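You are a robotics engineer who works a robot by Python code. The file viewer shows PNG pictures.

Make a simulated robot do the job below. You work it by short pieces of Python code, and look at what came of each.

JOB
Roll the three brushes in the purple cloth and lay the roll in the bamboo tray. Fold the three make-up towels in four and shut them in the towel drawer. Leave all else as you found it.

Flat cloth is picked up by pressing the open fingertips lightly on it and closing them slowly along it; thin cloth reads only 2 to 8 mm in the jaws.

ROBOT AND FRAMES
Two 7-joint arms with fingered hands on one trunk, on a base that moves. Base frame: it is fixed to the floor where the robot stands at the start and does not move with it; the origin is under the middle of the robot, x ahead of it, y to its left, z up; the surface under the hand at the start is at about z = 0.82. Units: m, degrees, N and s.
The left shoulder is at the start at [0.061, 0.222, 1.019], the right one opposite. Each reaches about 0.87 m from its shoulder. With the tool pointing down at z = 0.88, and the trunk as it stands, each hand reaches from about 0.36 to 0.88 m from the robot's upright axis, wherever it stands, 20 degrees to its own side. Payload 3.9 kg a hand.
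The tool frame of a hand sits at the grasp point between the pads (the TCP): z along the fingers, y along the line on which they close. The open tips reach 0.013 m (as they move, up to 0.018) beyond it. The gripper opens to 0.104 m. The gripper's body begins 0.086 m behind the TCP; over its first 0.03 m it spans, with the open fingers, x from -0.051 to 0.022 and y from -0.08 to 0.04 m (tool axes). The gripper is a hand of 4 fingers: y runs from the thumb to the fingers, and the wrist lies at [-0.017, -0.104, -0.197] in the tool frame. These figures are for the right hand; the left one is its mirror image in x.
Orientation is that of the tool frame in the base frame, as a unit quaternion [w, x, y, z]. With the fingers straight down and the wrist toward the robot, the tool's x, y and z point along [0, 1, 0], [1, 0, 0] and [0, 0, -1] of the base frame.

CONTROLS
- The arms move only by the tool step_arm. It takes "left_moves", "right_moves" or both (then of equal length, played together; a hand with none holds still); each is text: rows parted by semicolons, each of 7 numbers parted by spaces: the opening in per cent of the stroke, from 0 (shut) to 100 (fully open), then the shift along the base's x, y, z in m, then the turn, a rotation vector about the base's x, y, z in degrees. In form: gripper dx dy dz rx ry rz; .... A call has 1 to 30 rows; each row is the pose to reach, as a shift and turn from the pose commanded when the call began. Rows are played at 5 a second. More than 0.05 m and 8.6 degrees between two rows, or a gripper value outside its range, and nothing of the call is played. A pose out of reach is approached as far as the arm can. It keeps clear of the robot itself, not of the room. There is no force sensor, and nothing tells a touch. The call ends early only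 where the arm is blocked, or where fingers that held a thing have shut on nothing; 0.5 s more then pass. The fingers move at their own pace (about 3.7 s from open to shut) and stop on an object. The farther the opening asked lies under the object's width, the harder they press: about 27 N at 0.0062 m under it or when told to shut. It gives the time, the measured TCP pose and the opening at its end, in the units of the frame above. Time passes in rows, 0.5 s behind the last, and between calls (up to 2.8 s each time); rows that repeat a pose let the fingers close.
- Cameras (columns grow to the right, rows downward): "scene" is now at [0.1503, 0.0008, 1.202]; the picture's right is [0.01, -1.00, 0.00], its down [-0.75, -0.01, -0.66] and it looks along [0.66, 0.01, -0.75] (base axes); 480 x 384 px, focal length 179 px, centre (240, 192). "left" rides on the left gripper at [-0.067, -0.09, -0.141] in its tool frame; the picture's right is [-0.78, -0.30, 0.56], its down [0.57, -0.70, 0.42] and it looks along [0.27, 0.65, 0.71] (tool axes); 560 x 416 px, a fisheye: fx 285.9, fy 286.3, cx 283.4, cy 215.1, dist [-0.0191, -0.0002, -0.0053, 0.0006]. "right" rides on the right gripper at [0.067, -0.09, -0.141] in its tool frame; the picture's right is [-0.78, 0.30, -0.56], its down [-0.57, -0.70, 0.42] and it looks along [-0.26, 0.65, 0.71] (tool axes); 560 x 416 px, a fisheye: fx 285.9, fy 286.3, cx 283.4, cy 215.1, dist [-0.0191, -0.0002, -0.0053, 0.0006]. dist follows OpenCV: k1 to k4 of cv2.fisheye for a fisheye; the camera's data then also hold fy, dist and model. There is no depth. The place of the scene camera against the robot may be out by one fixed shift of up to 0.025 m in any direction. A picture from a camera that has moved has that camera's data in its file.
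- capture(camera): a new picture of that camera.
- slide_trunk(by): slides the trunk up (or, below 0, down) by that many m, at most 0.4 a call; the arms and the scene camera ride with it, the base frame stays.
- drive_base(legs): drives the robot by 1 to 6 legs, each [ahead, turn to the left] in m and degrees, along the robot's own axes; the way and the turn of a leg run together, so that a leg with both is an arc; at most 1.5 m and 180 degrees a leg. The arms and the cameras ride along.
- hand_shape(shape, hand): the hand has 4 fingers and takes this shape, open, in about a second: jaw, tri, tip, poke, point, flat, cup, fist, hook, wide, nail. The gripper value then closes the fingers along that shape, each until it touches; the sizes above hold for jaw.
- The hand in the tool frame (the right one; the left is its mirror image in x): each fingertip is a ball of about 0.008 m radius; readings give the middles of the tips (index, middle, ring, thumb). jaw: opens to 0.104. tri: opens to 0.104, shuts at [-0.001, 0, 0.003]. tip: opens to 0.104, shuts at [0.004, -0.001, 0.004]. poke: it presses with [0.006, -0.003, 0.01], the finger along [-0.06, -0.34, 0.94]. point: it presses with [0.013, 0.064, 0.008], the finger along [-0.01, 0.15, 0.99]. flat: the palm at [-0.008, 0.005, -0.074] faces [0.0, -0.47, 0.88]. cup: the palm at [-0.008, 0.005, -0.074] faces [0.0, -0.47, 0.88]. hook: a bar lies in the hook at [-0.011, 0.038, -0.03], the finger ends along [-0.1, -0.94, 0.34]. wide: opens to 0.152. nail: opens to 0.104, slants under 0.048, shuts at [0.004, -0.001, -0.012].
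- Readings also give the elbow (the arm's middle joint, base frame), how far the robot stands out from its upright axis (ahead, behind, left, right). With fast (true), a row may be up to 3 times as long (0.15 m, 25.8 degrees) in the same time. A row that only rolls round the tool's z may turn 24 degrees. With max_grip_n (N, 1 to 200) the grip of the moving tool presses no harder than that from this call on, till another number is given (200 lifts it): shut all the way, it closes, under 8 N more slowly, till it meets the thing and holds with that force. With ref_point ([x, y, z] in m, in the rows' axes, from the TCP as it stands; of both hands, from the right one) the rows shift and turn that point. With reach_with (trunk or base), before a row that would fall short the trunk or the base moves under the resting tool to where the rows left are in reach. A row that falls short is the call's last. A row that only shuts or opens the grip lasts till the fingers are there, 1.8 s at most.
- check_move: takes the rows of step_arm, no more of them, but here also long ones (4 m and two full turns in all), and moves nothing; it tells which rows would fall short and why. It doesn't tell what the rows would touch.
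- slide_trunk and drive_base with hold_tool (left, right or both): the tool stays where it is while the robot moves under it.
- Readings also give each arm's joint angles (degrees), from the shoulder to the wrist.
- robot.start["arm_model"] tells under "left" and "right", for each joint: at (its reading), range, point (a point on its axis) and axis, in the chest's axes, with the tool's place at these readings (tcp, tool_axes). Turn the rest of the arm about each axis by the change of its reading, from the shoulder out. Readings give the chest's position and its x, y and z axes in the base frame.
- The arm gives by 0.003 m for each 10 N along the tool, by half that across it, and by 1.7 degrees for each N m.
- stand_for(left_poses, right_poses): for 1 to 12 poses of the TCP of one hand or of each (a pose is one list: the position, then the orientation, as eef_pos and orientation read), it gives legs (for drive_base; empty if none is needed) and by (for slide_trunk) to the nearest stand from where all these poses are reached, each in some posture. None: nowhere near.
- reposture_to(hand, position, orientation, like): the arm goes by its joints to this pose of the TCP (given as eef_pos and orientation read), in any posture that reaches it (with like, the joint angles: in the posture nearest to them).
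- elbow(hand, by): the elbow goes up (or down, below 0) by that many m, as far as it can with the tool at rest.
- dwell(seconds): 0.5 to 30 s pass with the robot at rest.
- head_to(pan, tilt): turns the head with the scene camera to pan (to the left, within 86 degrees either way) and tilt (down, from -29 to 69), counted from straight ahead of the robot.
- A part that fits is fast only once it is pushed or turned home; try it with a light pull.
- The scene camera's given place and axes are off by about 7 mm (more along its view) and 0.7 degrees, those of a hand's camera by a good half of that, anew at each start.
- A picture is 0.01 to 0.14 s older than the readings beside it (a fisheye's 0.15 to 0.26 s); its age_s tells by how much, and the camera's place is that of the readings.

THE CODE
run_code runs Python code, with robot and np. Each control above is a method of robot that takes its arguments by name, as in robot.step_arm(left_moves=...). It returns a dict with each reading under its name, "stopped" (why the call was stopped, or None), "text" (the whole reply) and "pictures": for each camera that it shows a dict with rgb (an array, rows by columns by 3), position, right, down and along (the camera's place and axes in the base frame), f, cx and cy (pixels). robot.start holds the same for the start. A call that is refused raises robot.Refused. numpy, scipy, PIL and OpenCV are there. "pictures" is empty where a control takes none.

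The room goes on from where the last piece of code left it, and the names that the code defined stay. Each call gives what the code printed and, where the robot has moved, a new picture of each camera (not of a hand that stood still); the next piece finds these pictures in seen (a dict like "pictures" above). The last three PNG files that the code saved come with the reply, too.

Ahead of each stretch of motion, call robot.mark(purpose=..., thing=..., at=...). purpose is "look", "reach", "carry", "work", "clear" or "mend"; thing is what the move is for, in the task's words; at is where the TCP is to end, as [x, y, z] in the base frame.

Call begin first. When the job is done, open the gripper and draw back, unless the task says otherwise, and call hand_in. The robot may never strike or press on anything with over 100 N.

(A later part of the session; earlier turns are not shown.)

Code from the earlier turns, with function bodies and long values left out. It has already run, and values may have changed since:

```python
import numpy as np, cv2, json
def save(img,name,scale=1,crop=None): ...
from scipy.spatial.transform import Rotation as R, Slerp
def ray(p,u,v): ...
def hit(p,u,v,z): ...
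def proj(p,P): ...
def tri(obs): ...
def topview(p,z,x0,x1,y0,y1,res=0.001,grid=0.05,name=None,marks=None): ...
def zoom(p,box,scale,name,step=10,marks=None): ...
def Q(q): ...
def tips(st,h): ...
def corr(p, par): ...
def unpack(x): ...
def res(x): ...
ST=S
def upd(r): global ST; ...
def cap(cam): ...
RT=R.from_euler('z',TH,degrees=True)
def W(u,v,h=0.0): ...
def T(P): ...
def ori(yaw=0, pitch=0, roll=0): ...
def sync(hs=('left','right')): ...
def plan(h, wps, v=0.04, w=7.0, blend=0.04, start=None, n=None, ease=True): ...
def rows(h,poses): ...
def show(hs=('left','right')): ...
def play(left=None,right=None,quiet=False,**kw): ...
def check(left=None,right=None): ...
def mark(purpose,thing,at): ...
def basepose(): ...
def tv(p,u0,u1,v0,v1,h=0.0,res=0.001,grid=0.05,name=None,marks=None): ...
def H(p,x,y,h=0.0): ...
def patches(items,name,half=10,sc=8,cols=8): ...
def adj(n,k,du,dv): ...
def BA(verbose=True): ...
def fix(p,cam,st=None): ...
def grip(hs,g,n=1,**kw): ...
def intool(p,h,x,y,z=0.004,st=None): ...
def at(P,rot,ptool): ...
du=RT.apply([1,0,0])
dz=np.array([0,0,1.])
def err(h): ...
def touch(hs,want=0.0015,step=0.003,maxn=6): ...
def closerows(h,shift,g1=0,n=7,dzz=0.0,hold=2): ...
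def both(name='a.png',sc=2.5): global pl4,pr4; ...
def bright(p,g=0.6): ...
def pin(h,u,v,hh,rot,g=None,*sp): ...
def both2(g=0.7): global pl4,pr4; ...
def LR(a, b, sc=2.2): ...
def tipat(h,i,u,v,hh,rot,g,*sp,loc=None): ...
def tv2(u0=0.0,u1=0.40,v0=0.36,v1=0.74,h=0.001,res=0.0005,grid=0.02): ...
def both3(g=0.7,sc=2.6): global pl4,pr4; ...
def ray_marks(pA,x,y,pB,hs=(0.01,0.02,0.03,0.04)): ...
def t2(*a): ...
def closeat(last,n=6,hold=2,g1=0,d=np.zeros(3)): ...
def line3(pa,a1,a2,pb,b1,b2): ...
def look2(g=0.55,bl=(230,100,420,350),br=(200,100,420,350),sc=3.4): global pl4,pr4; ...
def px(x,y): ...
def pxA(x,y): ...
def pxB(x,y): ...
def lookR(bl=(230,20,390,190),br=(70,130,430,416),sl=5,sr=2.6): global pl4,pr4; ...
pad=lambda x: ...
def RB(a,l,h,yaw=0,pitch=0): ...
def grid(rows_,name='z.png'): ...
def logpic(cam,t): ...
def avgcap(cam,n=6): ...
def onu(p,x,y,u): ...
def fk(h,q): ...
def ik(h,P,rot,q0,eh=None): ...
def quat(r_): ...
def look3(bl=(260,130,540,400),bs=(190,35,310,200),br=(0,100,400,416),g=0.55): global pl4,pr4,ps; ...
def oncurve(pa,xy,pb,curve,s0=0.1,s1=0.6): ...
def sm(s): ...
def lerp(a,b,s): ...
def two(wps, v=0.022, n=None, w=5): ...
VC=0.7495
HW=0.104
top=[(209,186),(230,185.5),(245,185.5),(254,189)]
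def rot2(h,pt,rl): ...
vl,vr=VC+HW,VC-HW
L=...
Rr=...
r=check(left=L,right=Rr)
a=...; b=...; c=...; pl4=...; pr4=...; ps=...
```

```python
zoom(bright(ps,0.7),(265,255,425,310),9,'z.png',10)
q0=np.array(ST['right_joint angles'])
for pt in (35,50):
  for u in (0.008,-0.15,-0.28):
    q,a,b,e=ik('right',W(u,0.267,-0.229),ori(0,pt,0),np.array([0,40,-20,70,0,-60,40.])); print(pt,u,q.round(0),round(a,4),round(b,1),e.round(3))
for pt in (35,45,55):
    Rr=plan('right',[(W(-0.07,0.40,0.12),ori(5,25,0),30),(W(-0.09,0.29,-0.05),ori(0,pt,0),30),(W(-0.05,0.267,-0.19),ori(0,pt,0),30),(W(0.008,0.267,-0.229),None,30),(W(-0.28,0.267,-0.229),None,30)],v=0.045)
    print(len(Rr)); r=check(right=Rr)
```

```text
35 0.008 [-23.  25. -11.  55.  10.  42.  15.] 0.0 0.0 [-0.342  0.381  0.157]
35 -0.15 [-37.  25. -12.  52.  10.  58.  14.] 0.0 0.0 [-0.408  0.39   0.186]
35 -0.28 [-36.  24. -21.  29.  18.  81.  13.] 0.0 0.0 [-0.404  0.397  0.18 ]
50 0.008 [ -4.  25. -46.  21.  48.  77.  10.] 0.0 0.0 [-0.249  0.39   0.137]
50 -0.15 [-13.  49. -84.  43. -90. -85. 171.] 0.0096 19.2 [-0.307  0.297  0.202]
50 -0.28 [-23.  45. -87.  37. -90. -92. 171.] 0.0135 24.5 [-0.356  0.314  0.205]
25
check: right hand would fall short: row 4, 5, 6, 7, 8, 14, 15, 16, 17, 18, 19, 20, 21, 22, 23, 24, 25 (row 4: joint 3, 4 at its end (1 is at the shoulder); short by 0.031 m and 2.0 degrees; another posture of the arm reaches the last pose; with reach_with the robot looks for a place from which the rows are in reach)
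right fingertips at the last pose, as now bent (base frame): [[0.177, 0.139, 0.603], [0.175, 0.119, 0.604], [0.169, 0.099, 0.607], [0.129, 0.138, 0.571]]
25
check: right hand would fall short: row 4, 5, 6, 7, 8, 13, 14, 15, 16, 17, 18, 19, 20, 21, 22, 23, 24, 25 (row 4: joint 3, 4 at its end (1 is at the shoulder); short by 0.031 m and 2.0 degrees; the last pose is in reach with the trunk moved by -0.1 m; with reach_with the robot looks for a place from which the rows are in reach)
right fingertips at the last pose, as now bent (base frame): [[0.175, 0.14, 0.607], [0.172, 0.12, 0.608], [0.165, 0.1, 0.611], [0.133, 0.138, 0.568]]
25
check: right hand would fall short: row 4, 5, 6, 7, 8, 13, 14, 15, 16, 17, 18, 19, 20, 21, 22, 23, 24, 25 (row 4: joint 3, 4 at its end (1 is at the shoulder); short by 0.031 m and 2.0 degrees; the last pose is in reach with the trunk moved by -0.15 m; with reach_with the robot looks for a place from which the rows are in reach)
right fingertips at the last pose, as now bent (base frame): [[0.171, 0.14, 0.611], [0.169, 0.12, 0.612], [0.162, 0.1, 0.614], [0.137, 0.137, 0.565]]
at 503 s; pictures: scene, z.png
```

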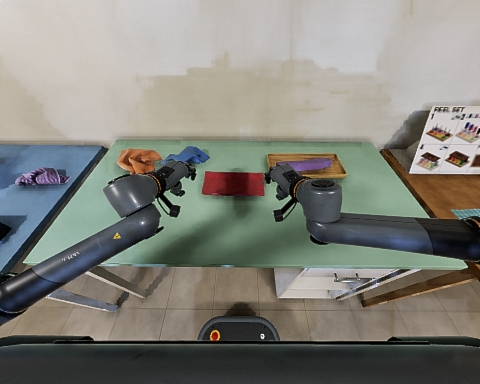

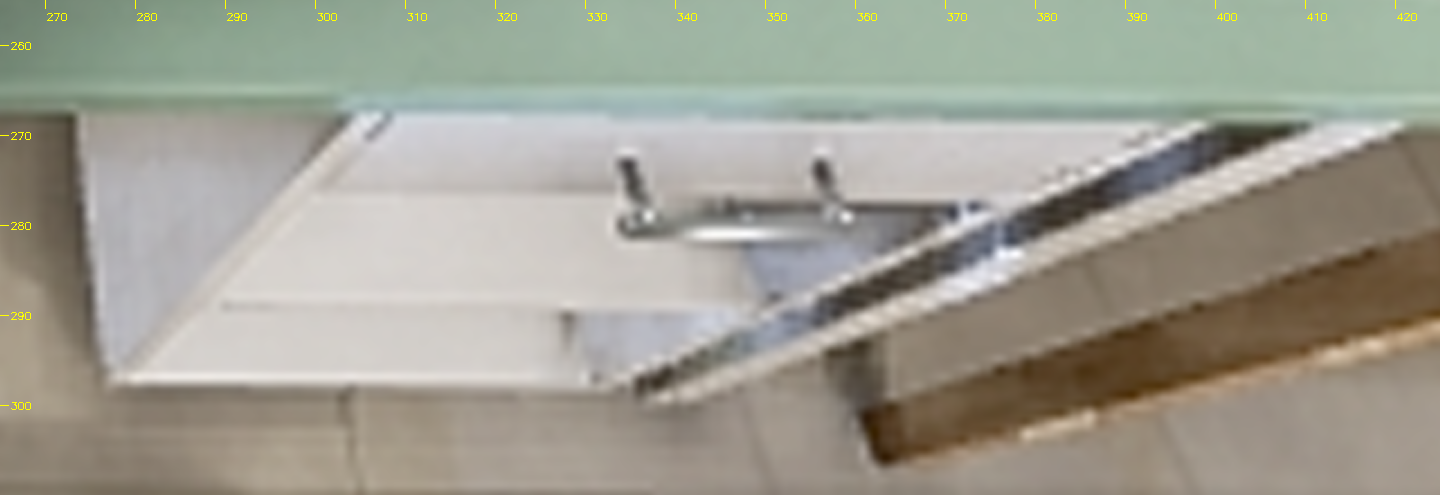

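```python
def chk(h,wps,v=0.045,short=True):
    Rr=plan(h,wps,v=v); idx=np.unique(np.linspace(0,len(Rr)-1,min(len(Rr),30)).round().astype(int))
    r=robot.check_move(**{h+'_moves':rows(h,[Rr[i] for i in idx])}); return len(Rr),r['text'].split('\n')[0][:230]
for dzt in (0.0,0.08,0.16,0.24):
  for pt,rl in ((25,0),(35,0),(50,0),(35,20)):
    h0=-0.229+dzt
    wps=[(W(0.10,0.36,0.14),ori(10,15,0),30),(W(-0.06,0.20,0.08),ori(5,20,0),30),(W(-0.08,0.22,min(-0.05,h0+0.04)),ori(0,pt,rl),30),(W(-0.05,0.267,h0+0.04),ori(0,pt,rl),30),(W(0.008,0.267,h0),None,30),(W(-0.27,0.267,h0),None,30)]
    print(dzt,pt,rl,*chk('right',wps))
```

```text
0.0 25 0 28 right hand would fall short: row 8, 9, 10, 11, 12, 13, 14, 15, 16, 17, 18, 19, 20, 21, 22, 23, 24, 25, 26, 27, 28 (row 8: joint 2, 3 at its end (1 is at the shoulder); short by 0.009 m and 0.0 degrees; another posture of the arm r
0.0 35 0 28 right hand would fall short: row 8, 9, 10, 11, 12, 13, 14, 15, 16, 17, 18, 19, 20, 21, 22, 23, 24, 25, 26, 27, 28 (row 8: joint 2, 3 at its end (1 is at the shoulder); short by 0.009 m and 0.0 degrees; another posture of the arm r
0.0 50 0 28 right hand would fall short: row 8, 9, 10, 11, 12, 13, 14, 15, 16, 17, 18, 19, 20, 21, 22, 23, 24, 25, 26, 27, 28 (row 8: joint 2, 3 at its end (1 is at the shoulder); short by 0.009 m and 0.0 degrees; the last pose is in reach wi
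0.0 35 20 28 right hand would fall short: row 8, 9, 10, 11, 12, 13, 14, 15, 16, 17, 18, 19, 20, 21, 22, 23, 24, 25, 26, 27, 28 (row 8: joint 2, 3 at its end (1 is at the shoulder); short by 0.009 m and 0.0 degrees; the last pose is in reach wi
0.08 25 0 26 right hand would fall short: row 8, 9, 10, 11, 12, 13, 14, 15, 16, 17, 18, 19, 20, 21, 22, 23, 24, 25, 26 (row 8: joint 2, 3 at its end (1 is at the shoulder); short by 0.012 m and 1.0 degrees; another posture of the arm reaches t
0.08 35 0 26 right hand would fall short: row 8, 9, 10, 11, 12, 13, 14, 15, 16, 17, 18, 19, 20, 21, 22, 23, 24, 25, 26 (row 8: joint 2, 3 at its end (1 is at the shoulder); short by 0.012 m and 1.0 degrees; another posture of the arm reaches t
0.08 50 0 27 right hand would fall short: row 9, 10, 11, 12, 13, 14, 15, 16, 17, 18, 19, 20, 21, 22, 23, 24, 25, 26, 27 (row 9: joint 2, 3 at its end (1 is at the shoulder); short by 0.043 m and 1.0 degrees; another posture of the arm reaches 
0.08 35 20 26 right hand would fall short: row 8, 9, 10, 11, 12, 13, 14, 15, 16, 17, 18, 19, 20, 21, 22, 23, 24, 25, 26 (row 8: joint 2, 3 at its end (1 is at the shoulder); short by 0.012 m and 1.0 degrees; another posture of the arm reaches t
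0.16 25 0 25 right hand would fall short: row 8, 9, 10, 11, 12, 13, 14, 15, 16, 17, 18, 19, 20, 21, 22, 23, 24, 25 (row 8: joint 2, 3 at its end (1 is at the shoulder); short by 0.009 m and 0.0 degrees; another posture of the arm reaches the l
0.16 35 0 25 right hand would fall short: row 8, 9, 10, 11, 12, 13, 14, 15, 16, 17, 18, 19, 20, 21, 22, 23, 24, 25 (row 8: joint 2, 3 at its end (1 is at the shoulder); short by 0.009 m and 0.0 degrees; another posture of the arm reaches the l
0.16 50 0 27 right hand would fall short: row 9, 10, 11, 12, 13, 14, 15, 16, 17, 18, 19, 20, 21, 22, 23, 24, 25, 26, 27 (row 9: joint 2, 3 at its end (1 is at the shoulder); short by 0.044 m and 1.0 degrees; another posture of the arm reaches 
0.16 35 20 26 right hand would fall short: row 9, 10, 11, 12, 13, 14, 15, 16, 17, 18, 19, 20, 21, 22, 23, 24, 25, 26 (row 9: joint 2, 3 at its end (1 is at the shoulder); short by 0.045 m and 2.0 degrees; another posture of the arm reaches the 
0.24 25 0 26 right hand would fall short: row 8, 9, 10, 11, 12, 13, 14, 15, 16, 17, 18, 19, 20, 21, 22, 23, 24, 25, 26 (row 8: joint 2, 3 at its end (1 is at the shoulder); short by 0.012 m and 1.0 degrees; another posture of the arm reaches t
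0.24 35 0 26 right hand would fall short: row 8, 9, 10, 11, 12, 13, 14, 15, 16, 17, 18, 19, 20, 21, 22, 23, 24, 25, 26 (row 8: joint 2, 3 at its end (1 is at the shoulder); short by 0.012 m and 1.0 degrees; another posture of the arm reaches t
0.24 50 0 28 right hand would fall short: row 9, 10, 11, 12, 13, 14, 15, 16, 17, 18, 19, 20, 21, 22, 23, 24, 25, 26, 27, 28 (row 9: joint 2, 3 at its end (1 is at the shoulder); short by 0.045 m and 2.0 degrees; another posture of the arm reac
0.24 35 20 27 right hand would fall short: row 8, 9, 10, 11, 12, 13, 14, 15, 16, 17, 18, 19, 20, 21, 22, 23, 24, 25, 26, 27 (row 8: joint 2, 3 at its end (1 is at the shoulder); short by 0.009 m and 0.0 degrees; another posture of the arm reach
at 503 s; pictures: scene
```

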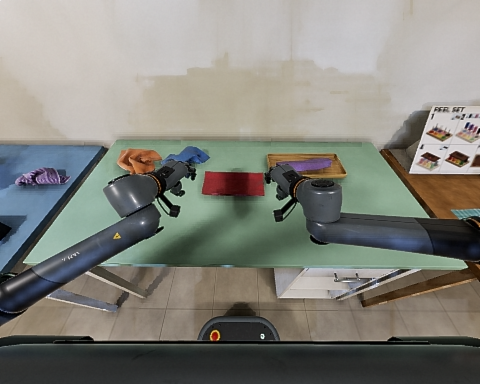

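```python
h0=-0.229
for y1,y2,pt1 in ((-30,-60,25),(-30,-60,50),(-45,-80,30),(-15,-30,60),(0,0,75)):
    wps=[(W(0.14,0.30,0.14),ori(y1,pt1,0),30),(W(-0.08,0.08,0.05),ori(y2,pt1,0),30),(W(-0.12,0.12,-0.15),ori(y2/2,30,0),30),(W(-0.05,0.267,h0+0.04),ori(0,30,0),30),(W(0.008,0.267,h0),None,30),(W(-0.27,0.267,h0),None,30)]
    print(y1,y2,pt1,*chk('right',wps))
# emulate a turned base: turn the targets the other way about the robot's axis
c0=np.array([*ST['robot x, y, heading'][:2],0.0])
def emu(P,r_,turn,back=0.0,dzt=0.0):
    Z=R.from_euler('z',-turn,degrees=True); return (c0+Z.apply(P-c0+du*back)+dz*dzt,Z*r_)
for turn in (-30,-45):
  for dzt in (0,0.12):
   for pt in (30,45):
    wps=[(*emu(W(0.02,0.22,0.14),ori(-10,20,0),turn,0,0),30),(*emu(W(-0.09,0.22,0.03),ori(-5,25,0),turn,0,0),30),(*emu(W(-0.06,0.267,h0+0.05),ori(0,pt,0),turn,0,dzt),30),(*emu(W(0.008,0.267,h0),ori(0,pt,0),turn,0,dzt),30),(*emu(W(-0.27,0.267,h0),ori(0,pt,0),turn,0,dzt),30)]
    print(turn,dzt,pt,*chk('right',wps))
```

```text
-30 -60 25 33 every row is in reach
-30 -60 50 35 right hand would fall short: row 18, 19, 20, 21, 22, 23, 24, 25, 26, 27, 28, 29, 30 (row 18: joint 7 at its end (1 is at the shoulder); short by 0.035 m and 6.0 degrees; another posture of the arm reaches the last pose; with reach
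-45 -80 30 38 right hand would fall short: row 19, 20, 21, 22, 23, 24, 25, 26, 27, 28, 29, 30 (row 19: joint 7 at its end (1 is at the shoulder); short by 0.018 m and 5.0 degrees; another posture of the arm reaches the last pose; with reach_wit
-15 -30 60 33 right hand would fall short: row 13, 14, 15, 16, 17, 18, 19, 20, 21, 22, 23, 24, 25, 26, 27, 28, 29, 30 (row 13: joint 7 at its end (1 is at the shoulder); short by 0.038 m and 2.0 degrees; another posture of the arm reaches the l
0 0 75 35 right hand would fall short: row 9, 10, 11, 12, 13, 14, 15, 16, 17, 18, 19, 20, 21, 22, 23, 24, 25, 26, 27, 28, 29, 30 (row 9: joint 7 at its end (1 is at the shoulder); short by 0.029 m and 1.0 degrees; another posture of the arm
-30 0 30 22 every row is in reach
-30 0 45 22 every row is in reach
-30 0.12 30 19 every row is in reach
-30 0.12 45 20 every row is in reach
-45 0 30 21 every row is in reach
-45 0 45 21 right hand would fall short: row 14, 15 (row 14: the arm is stretched; short by 0.017 m and 0.0 degrees; another posture of the arm reaches the last pose; with reach_with the robot looks for a place from which the rows are in reac
-45 0.12 30 18 every row is in reach
-45 0.12 45 19 every row is in reach
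at 503 s; pictures: scene
```

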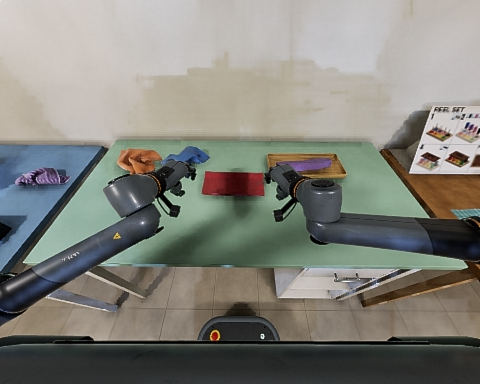

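```python
mark('reach','handle of the towel drawer',W(0.008,0.267,-0.229))
r=upd(robot.drive_base(legs=[[0,-30.5]])); print(r['text'][:150],r['stopped']); sync(); print(basepose()); show()
h0=-0.229
Rr=plan('right',[(W(-0.075,0.25,0.10),ori(-8,24,0),34),(W(-0.085,0.26,-0.05),ori(-3,34,0),34),(W(-0.062,0.267,h0+0.06),ori(0,42,0),34)],v=0.04)
r=check(right=Rr)
if 'every row' in r['text']:
    play(right=Rr)
    ps=cap('scene'); pr4=cap('right')
    a=zoom(bright(pr4,0.8),(100,80,420,400),2.8,None,20); c=zoom(bright(ps,0.7),(220,170,400,330),5.5,None,10)
    grid([[a,c]],'z.png')
```

```text
time_s: 505.2
left_eef_pos: [0.6983, 0.3869, 0.9602]
left_orientation: [0.157, 0.949, 0.252, 0.11]
left_finger_gap: 0.042
left_shape: jaw
left_fingert None
(np.float64(-0.31943750699450063), np.float64(0.7155189229678961), np.float64(-29.988541915762102))
left uvh [0.2177 0.6064 0.1412] err mm [0. 0. 0.] deg 0.0 gap 0.042 q [2.7, 58.6, -32.7, 134.2, 4.5, -51.3, 45.1] elbow [0.003 1.061 0.246]
    tips [[-0.009, 0.0277, 0.0026], [0.0103, 0.0276, 0.0038], [0.0318, 0.0281, 0.0008], [0.0002, -0.0292, 0.0035]]  tip h mm [147.4 148.8 154.5 127.7]
right uvh [0.0719 0.3573 0.1398] err mm [0. 0. 0.] deg 0.0 gap 0.0399 q [40.2, 73.1, -73.5, 133.7, -5.0, -54.4, 79.6] elbow [-0.375  0.2    0.349]
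    tips [[0.0093, 0.0279, 0.0042], [-0.0115, 0.0289, 0.0038], [-0.0329, 0.0285, 0.0001], [0.0002, -0.0289, 0.003]]  tip h mm [144.5 148.1 154.4 126.8]
t 505.2 chest [-0.319  0.716  0.409] 1.2282
check: every row is in reach
right fingertips at the last pose, as now bent (base frame): [[0.391, 0.104, 0.666], [0.388, 0.084, 0.666], [0.382, 0.064, 0.669], [0.347, 0.102, 0.628]]
right uvh [-0.0617  0.2681 -0.1691] err mm [ 0.3  1.1 -0.1] deg 0.3 gap 0.0361 q [-13.3, 12.6, -1.3, 57.4, -42.9, 49.4, 39.4] elbow [-0.438  0.455  0.128]
    tips [[0.0093, 0.0253, 0.0049], [-0.0114, 0.026, 0.0046], [-0.0321, 0.0259, 0.0], [0.0008, -0.0276, 0.0027]]  tip h mm [-155.7 -155.1 -151.9 -189.6]
t 509.4 chest [-0.32   0.715  0.409] 1.2277
at 509 s; pictures: scene, right, left, z.png
```

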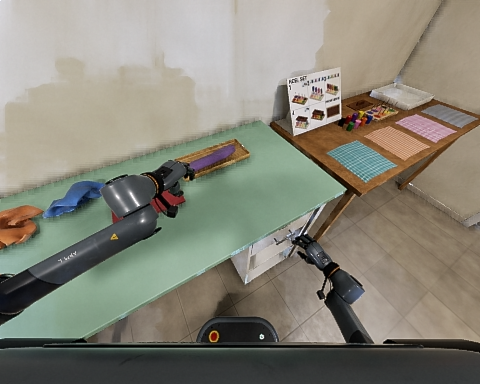

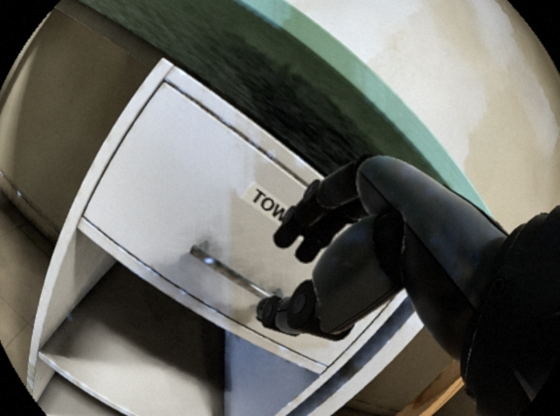

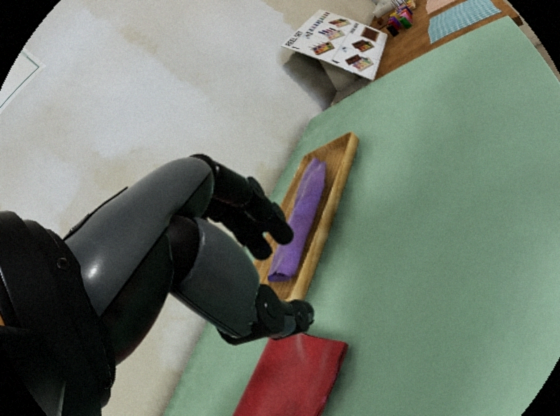

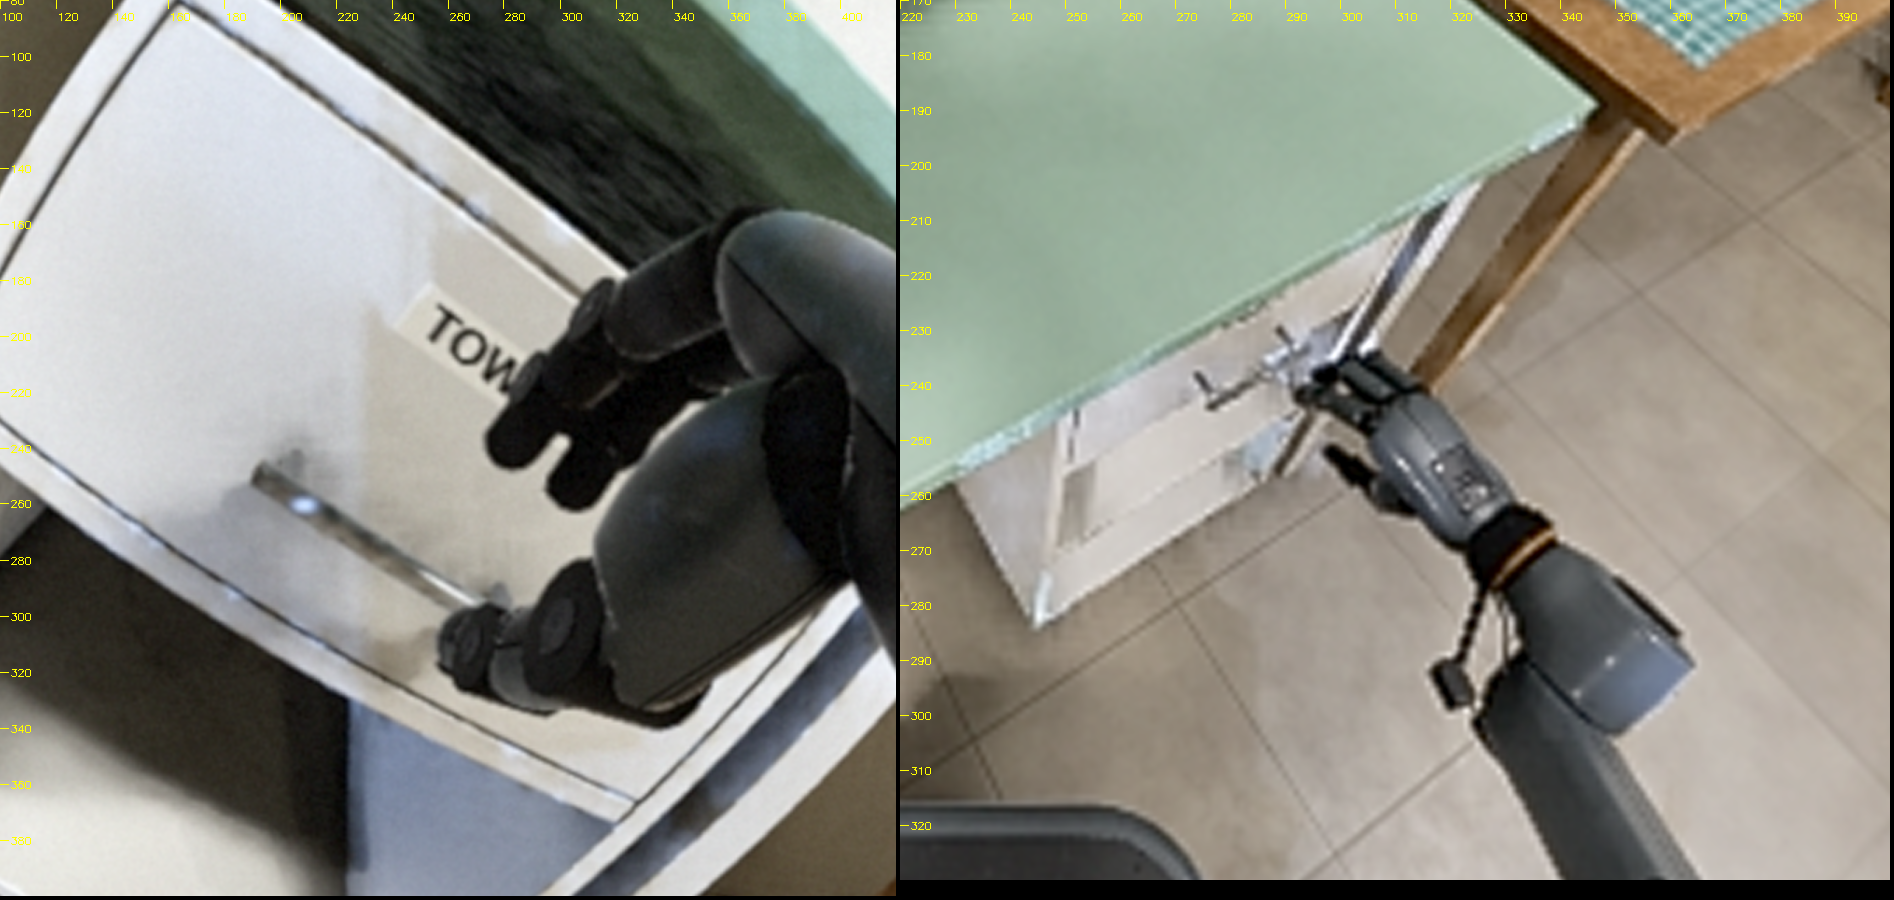

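```python
pr4=cap('right'); ps=cap('scene'); prD=pr4; psD=ps
a=zoom(bright(pr4,0.9),(175,225,305,315),8,None,10); c=zoom(bright(ps,0.8),(262,218,312,258),18,None,5)
grid([[a,c]],'z.png')
print('bar left end',t2((pr4,191,249),(ps,276,244.3)))
print('left post root',t2((pr4,205,244),(ps,273.7,237.6)))
print('right post root',t2((pr4,278,292),(ps,288.5,229.7)))
print('front bottom-left',t2((pr4,83,217),(ps,249.5,255.5)))
for u in (0.035,0.045,0.055):
    print(u,[onu(pr4,*xy,u).round(3) for xy in [(164,81),(83,217),(327,367),(205,244),(278,292)]])
print(T(pr4['position']),T(ps['position']))
```

```text
bar left end (array([ 0.0077,  0.3233, -0.2206]), array([[-4.9, -0.9],
       [ 0.7, -0.6]]))
left post root (array([ 0.04  ,  0.3125, -0.2209]), array([[-4.3, -0.9],
       [ 0.7, -0.6]]))
right post root (array([ 0.0361,  0.2239, -0.2198]), array([[-4.4, -1.3],
       [ 0.9, -0.4]]))
front bottom-left (array([ 0.0453,  0.442 , -0.284 ]), array([[-6. , -0.6],
       [ 0.7, -1.4]]))
0.035 [array([ 0.035,  0.432, -0.117]), array([ 0.035,  0.431, -0.274]), array([ 0.035,  0.097, -0.274]), array([ 0.035,  0.309, -0.217]), array([ 0.035,  0.22 , -0.218])]
0.045 [array([ 0.045,  0.436, -0.116]), array([ 0.045,  0.435, -0.279]), array([ 0.045,  0.088, -0.28 ]), array([ 0.045,  0.308, -0.221]), array([ 0.045,  0.215, -0.222])]
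0.055 [array([ 0.055,  0.439, -0.116]), array([ 0.055,  0.438, -0.285]), array([ 0.055,  0.078, -0.286]), array([ 0.055,  0.307, -0.225]), array([ 0.055,  0.211, -0.225])]
[-0.2236  0.3353 -0.1247] [-0.2052  0.6461  0.5771]
at 509 s; pictures: z.png
```

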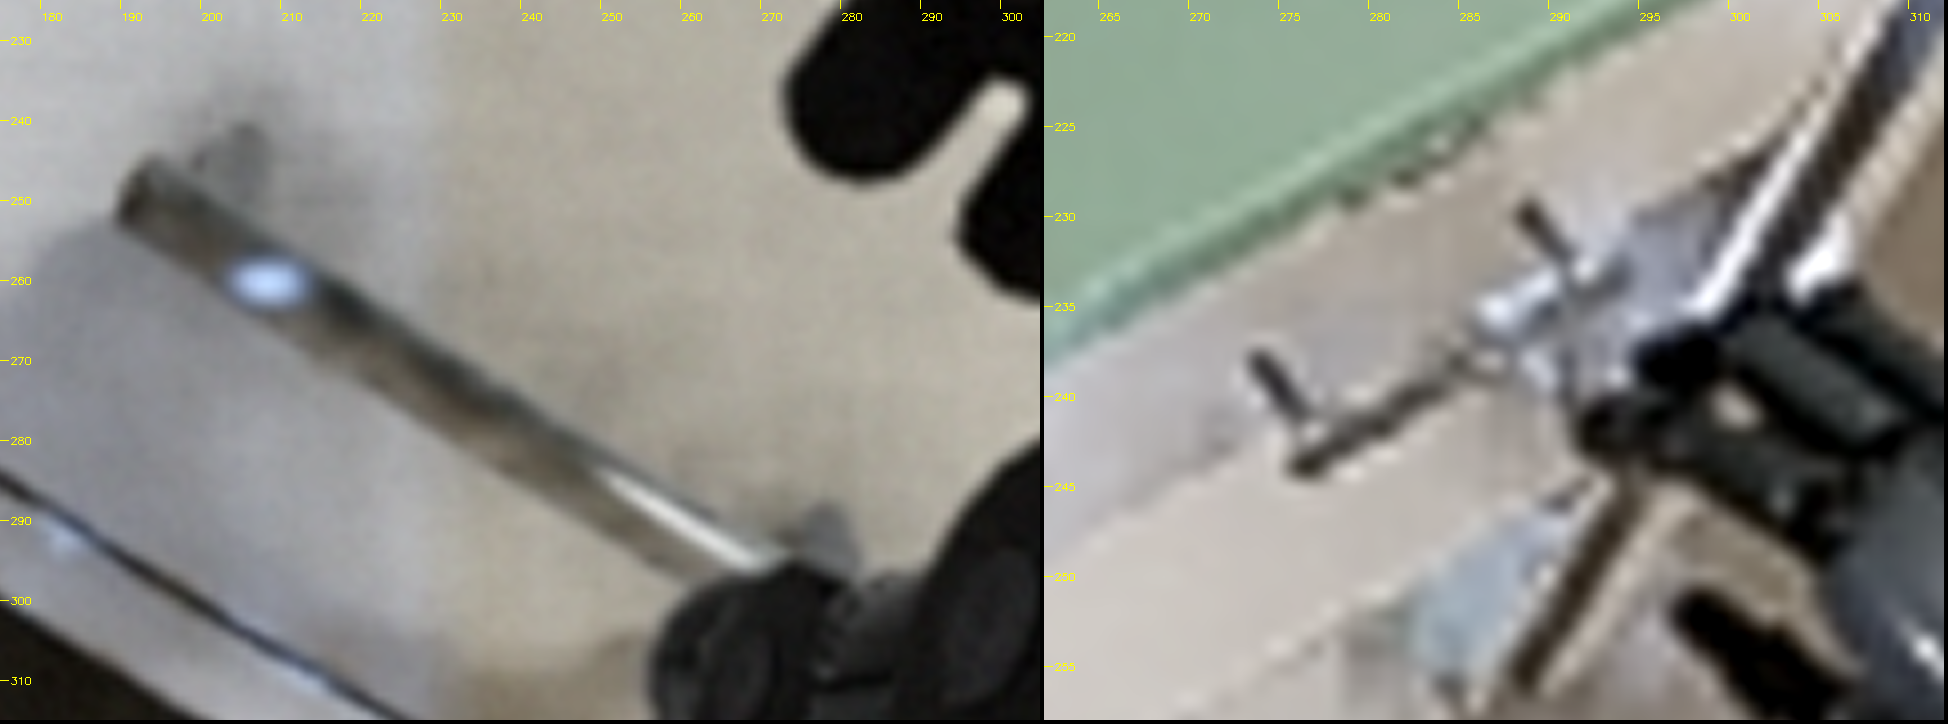

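```python
rotD=ori(0,43,0); PB=W(0.0115,0.276,-0.2235)
Rr=plan('right',[(PB-rotD.apply([0,0,1])*0.03,rotD,27),(PB,rotD,26,0.014)],v=0.03)
Rr+=closeat(Rr[-1],n=4,hold=2)
r=check(right=Rr+plan('right',[(PB-du*0.30,None,0)],start=Rr[-1]))
if 'every row' in r['text']:
    mark('reach','handle of the towel drawer',PB)
    play(right=Rr,max_grip_n=27)
    ps=cap('scene'); pr4=cap('right')
    a=zoom(bright(pr4,0.8),(180,160,380,360),4.5,None,20); c=zoom(bright(ps,0.8),(262,215,322,275),15,None,5)
    grid([[a,c]],'z.png')
```

```text
check: every row is in reach
right fingertips at the last pose, as now bent (base frame): [[0.167, 0.151, 0.61], [0.164, 0.131, 0.61], [0.158, 0.111, 0.613], [0.127, 0.148, 0.575]]
right uvh [ 0.0121  0.2765 -0.2268] err mm [ 0.6  0.5 -3.3] deg 0.4 gap 0.0015 q [10.1, 7.0, -0.8, 20.6, -34.2, 57.1, 22.8] elbow [-0.315  0.418  0.131]
    tips [[0.0067, 0.0057, 0.0033], [-0.0109, 0.0035, 0.0018], [-0.0297, 0.0074, -0.0001], [0.0003, -0.0026, 0.0001]]  tip h mm [-225.4 -225.7 -221.6 -228.6]
t 513.5 chest [-0.318  0.715  0.409] 1.2278
at 514 s; pictures: scene, right, z.png
```

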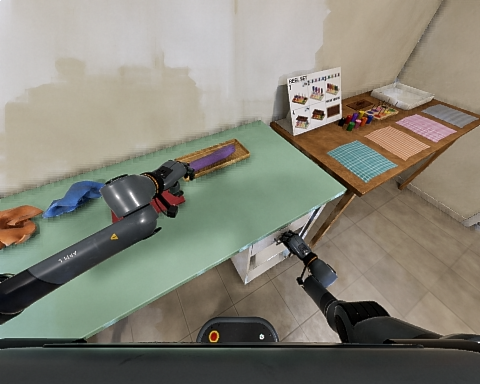

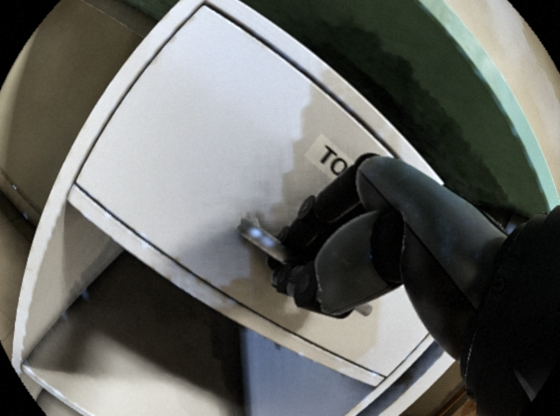

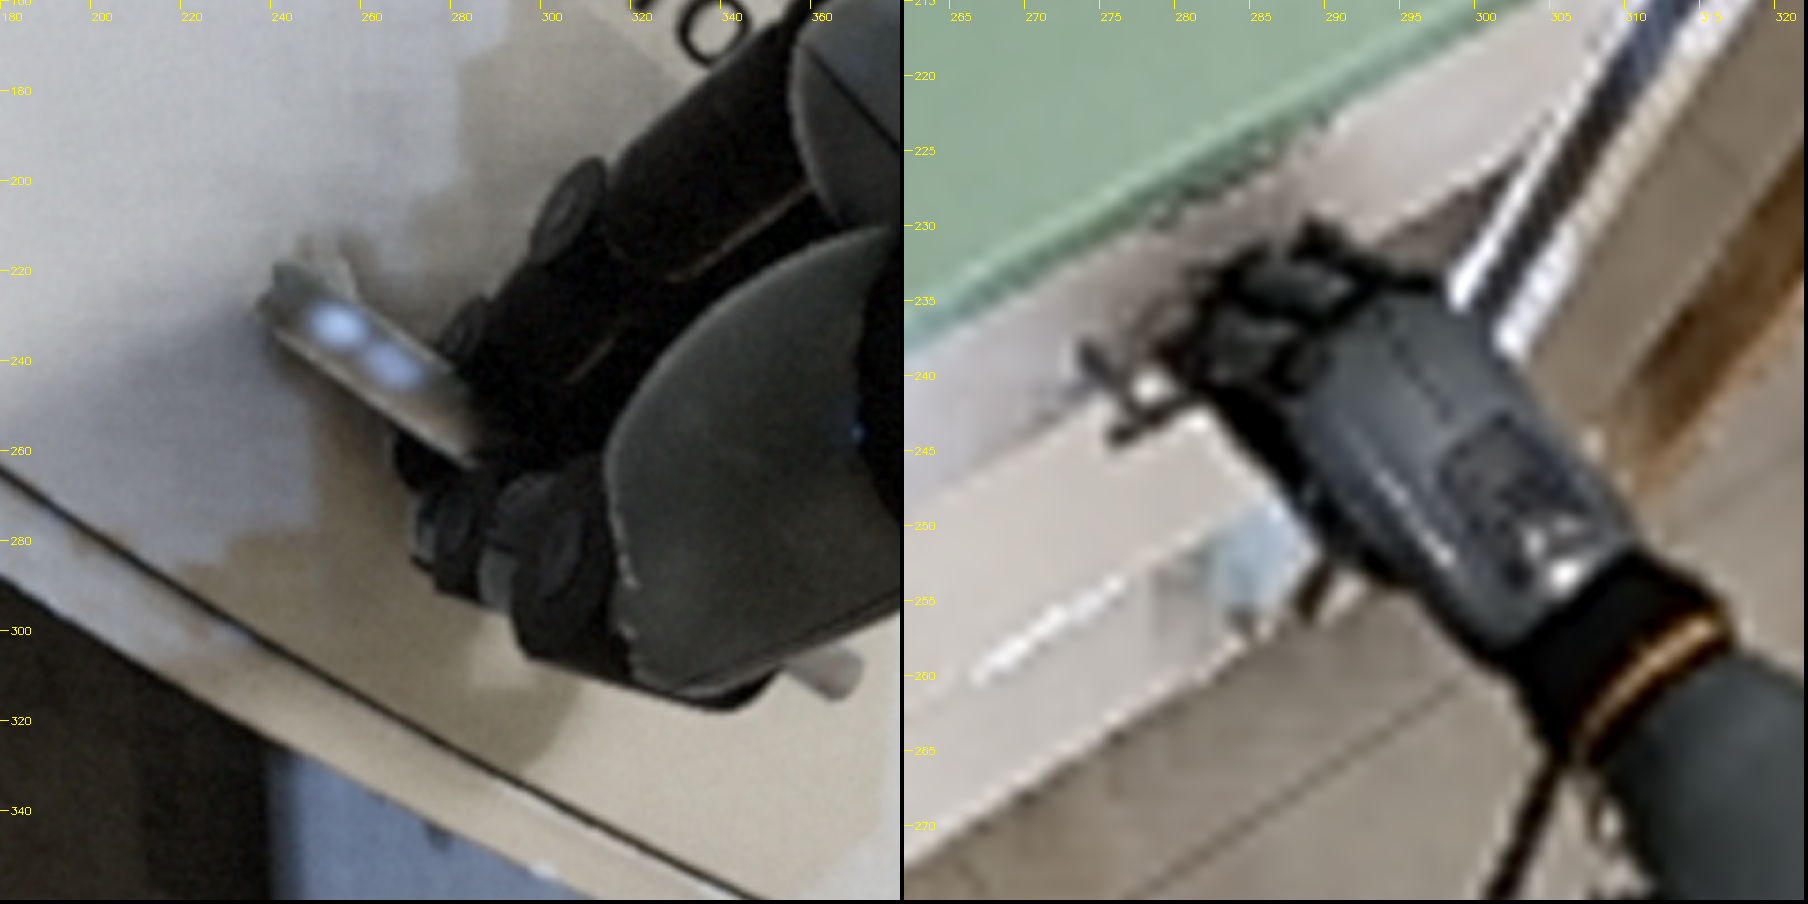

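```python
Rr=plan('right',[(PB-du*0.015-dz*0.002,None,0,0.008),(PB-du*0.18-dz*0.002,None,0)],v=0.022)
mark('work','towel drawer',Rr[-1][0])
play(right=Rr)
ps=cap('scene'); pr4=cap('right')
a=zoom(bright(pr4,0.8),(0,0,560,416),1.6,None,40); c=zoom(bright(ps,0.8),(230,190,390,340),6,None,10)
grid([[a,c]],'z.png')
```

```text
right uvh [-0.167  0.276 -0.228] err mm [ 1.5  0.  -2.5] deg 0.2 gap 0.0002 q [-12.7, 14.6, 0.1, 37.3, -35.3, 66.8, 26.3] elbow [-0.441  0.444  0.13 ]
    tips [[0.0076, 0.0053, 0.0033], [-0.0109, 0.0035, 0.0018], [-0.0305, 0.0059, -0.0002], [-0.0001, -0.0028, 0.0011]]  tip h mm [-226.8 -226.9 -223.7 -230.7]
t 516.1 chest [-0.319  0.715  0.409] 1.2279
at 516 s; pictures: scene, right, z.png
```

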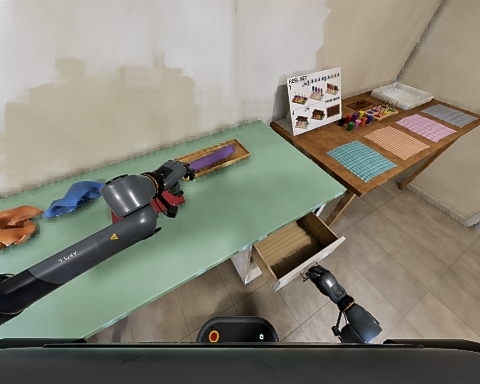

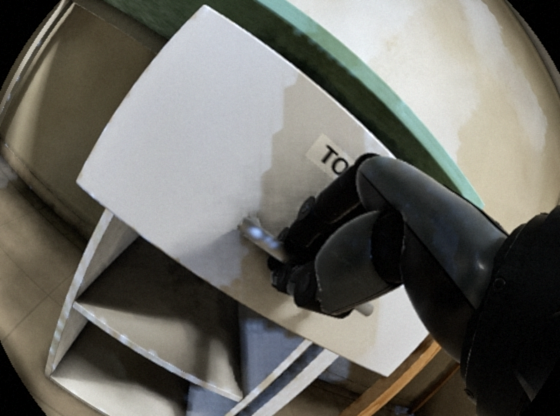

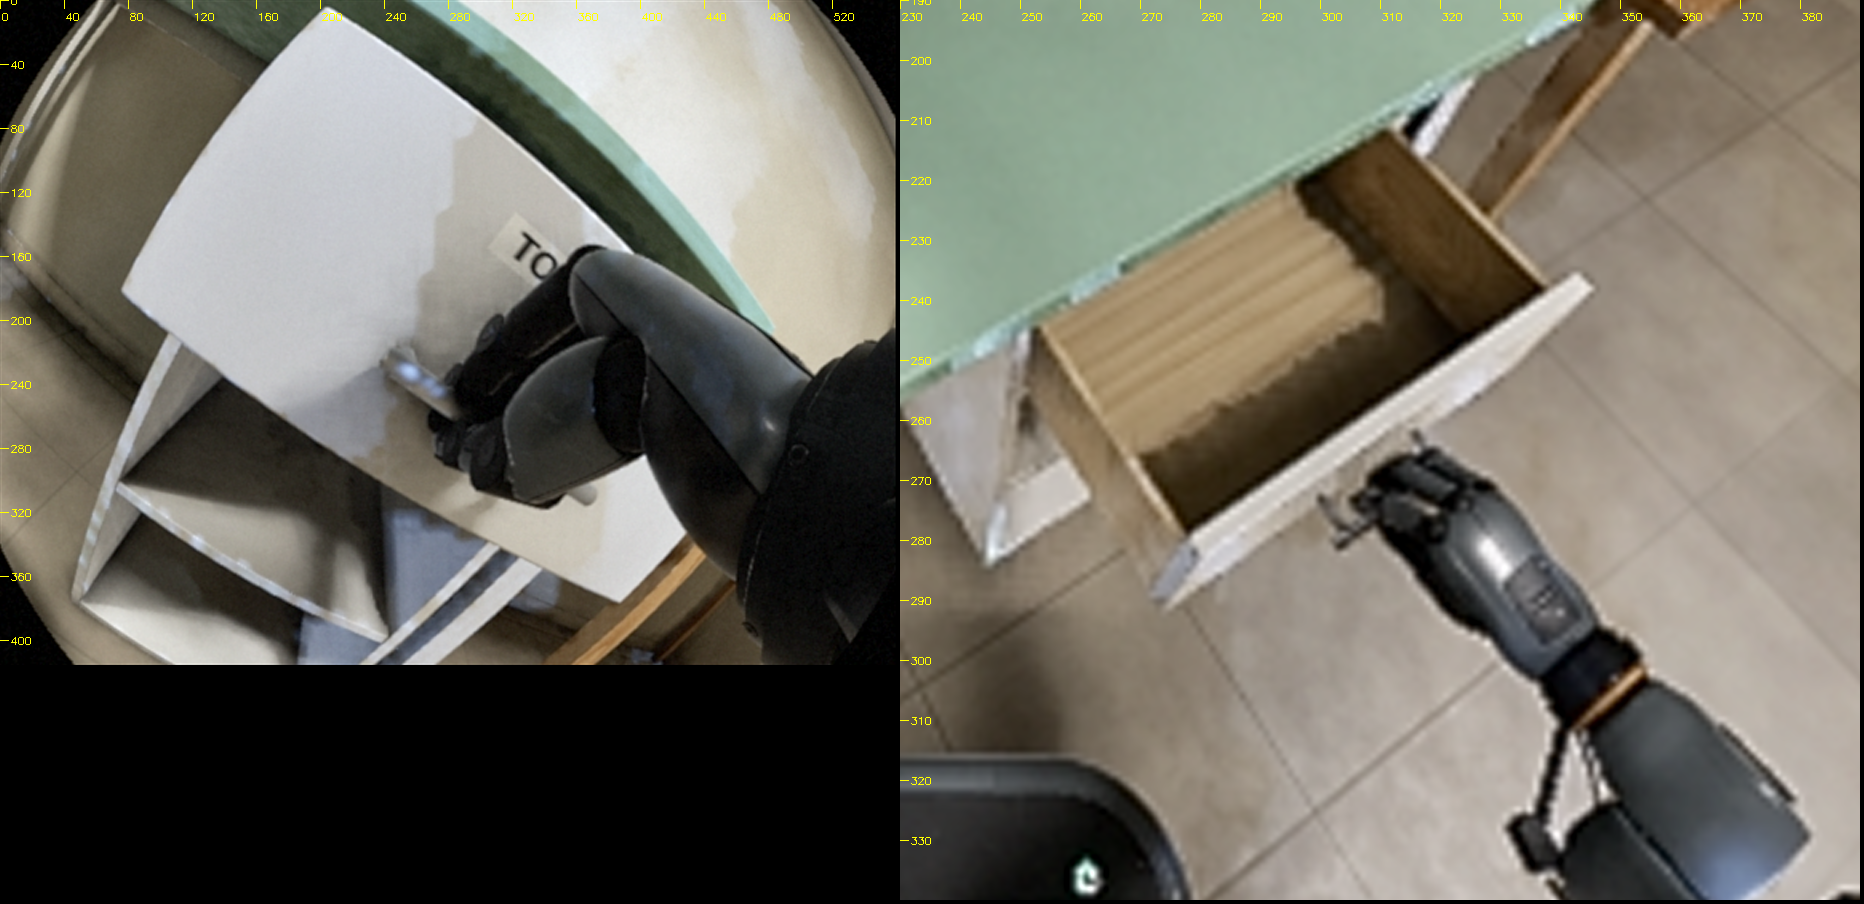

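```python
pr4=cap('right')
zoom(bright(pr4,0.4),(0,0,330,416),3,'z.png',20)
print(T(pr4['position']))
for xy in [(74,302),(47,373),(240,399)]: print(onu(pr4,*xy,0.045).round(3))
```

```text
[-0.3295  0.3437 -0.1863]
[ 0.045  0.435 -0.546]
[ 0.045  0.445 -0.812]
[ 0.045  0.086 -0.548]
at 516 s; pictures: z.png
```

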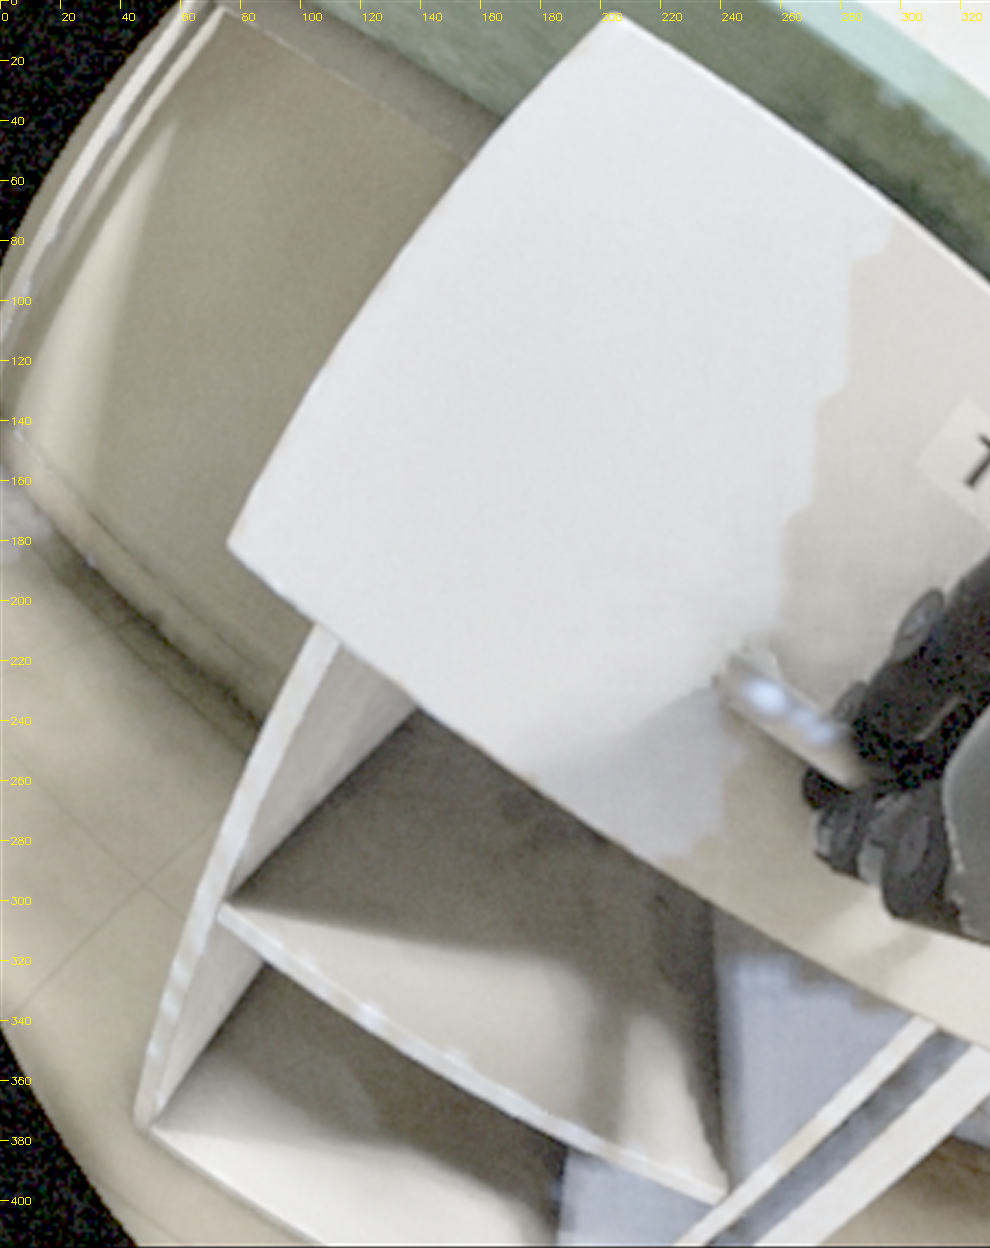

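```python
print(H(pr4,138,236,-0.546).round(3),H(prD,117,262,-0.546).round(3))
mark('work','towel drawer',PB-du*0.30)
Rr=plan('right',[(PB-du*0.25-dz*0.002,None,0)],v=0.012)
play(right=Rr,quiet=True); print(err('right').round(4),ST['right_finger_gap'])
ps=cap('scene')
zoom(bright(ps,0.8),(230,190,400,345),6,'z.png',10)
```

```text
[ 0.426  0.437 -0.546] [ 0.43   0.435 -0.546]
[ 0.0019 -0.0002 -0.0027] 0.0
at 518 s; pictures: scene, right, z.png
```

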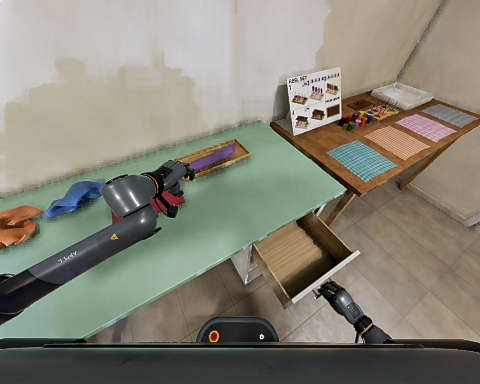

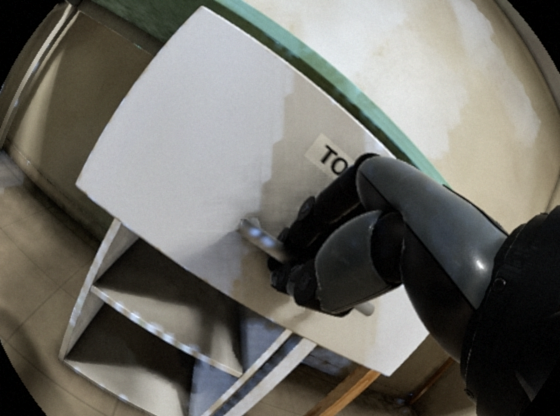

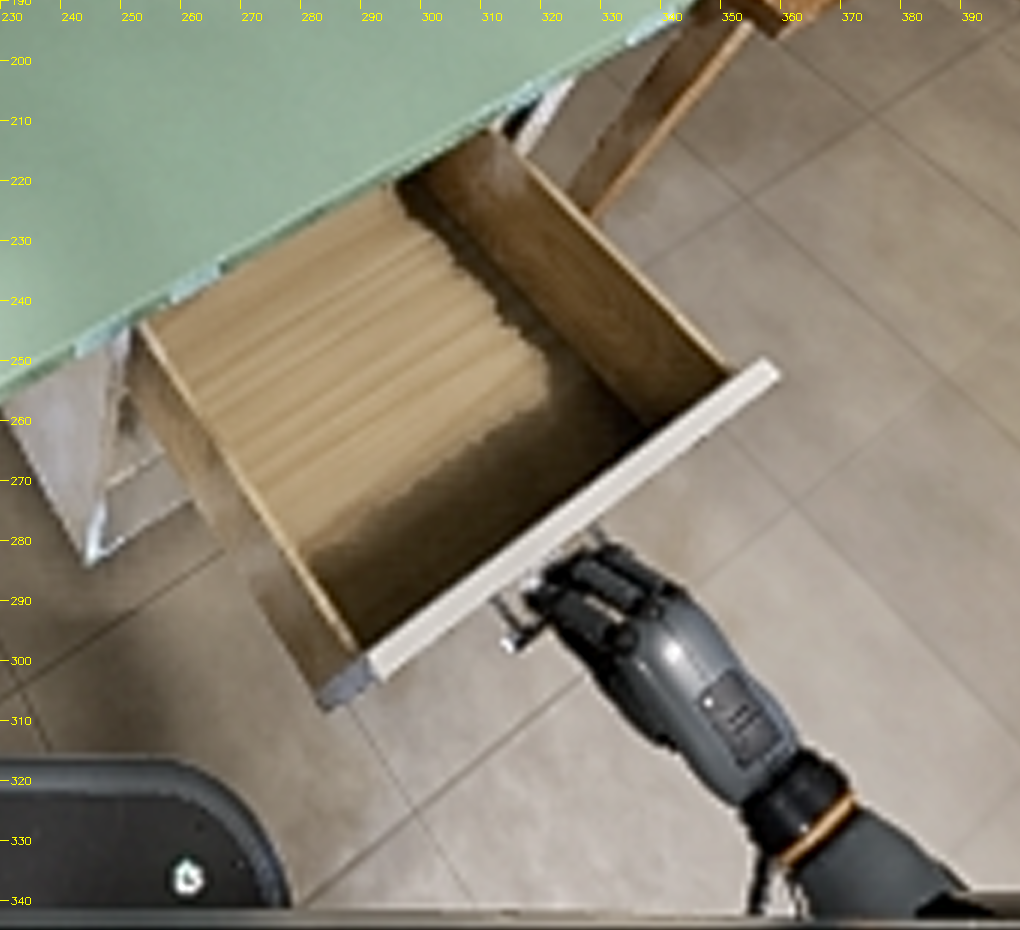

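```python
Rr=plan('right',[(PB-du*0.28-dz*0.002,None,0)],v=0.007)
play(right=Rr,quiet=True); print(err('right').round(4),ST['right_finger_gap']); show(('right',))
ps=cap('scene'); pr4=cap('right')
zoom(bright(ps,0.7),(230,190,400,345),7,'z.png',10)
```

```text
[ 0.0027 -0.0002 -0.003 ] 0.0
right uvh [-0.2658  0.2758 -0.2285] err mm [ 2.7 -0.2 -3. ] deg 0.3 gap 0.0 q [-16.9, 19.1, 0.4, 30.6, -32.2, 78.1, 23.9] elbow [-0.47   0.437  0.14 ]
    tips [[0.0068, 0.0045, 0.0014], [-0.011, 0.003, 0.0014], [-0.0305, 0.0055, -0.0002], [-0.0001, -0.0028, 0.0011]]  tip h mm [-226.4 -227.5 -224.7 -231.2]
t 519.4 chest [-0.319  0.714  0.409] 1.2279
at 519 s; pictures: scene, right, z.png
```

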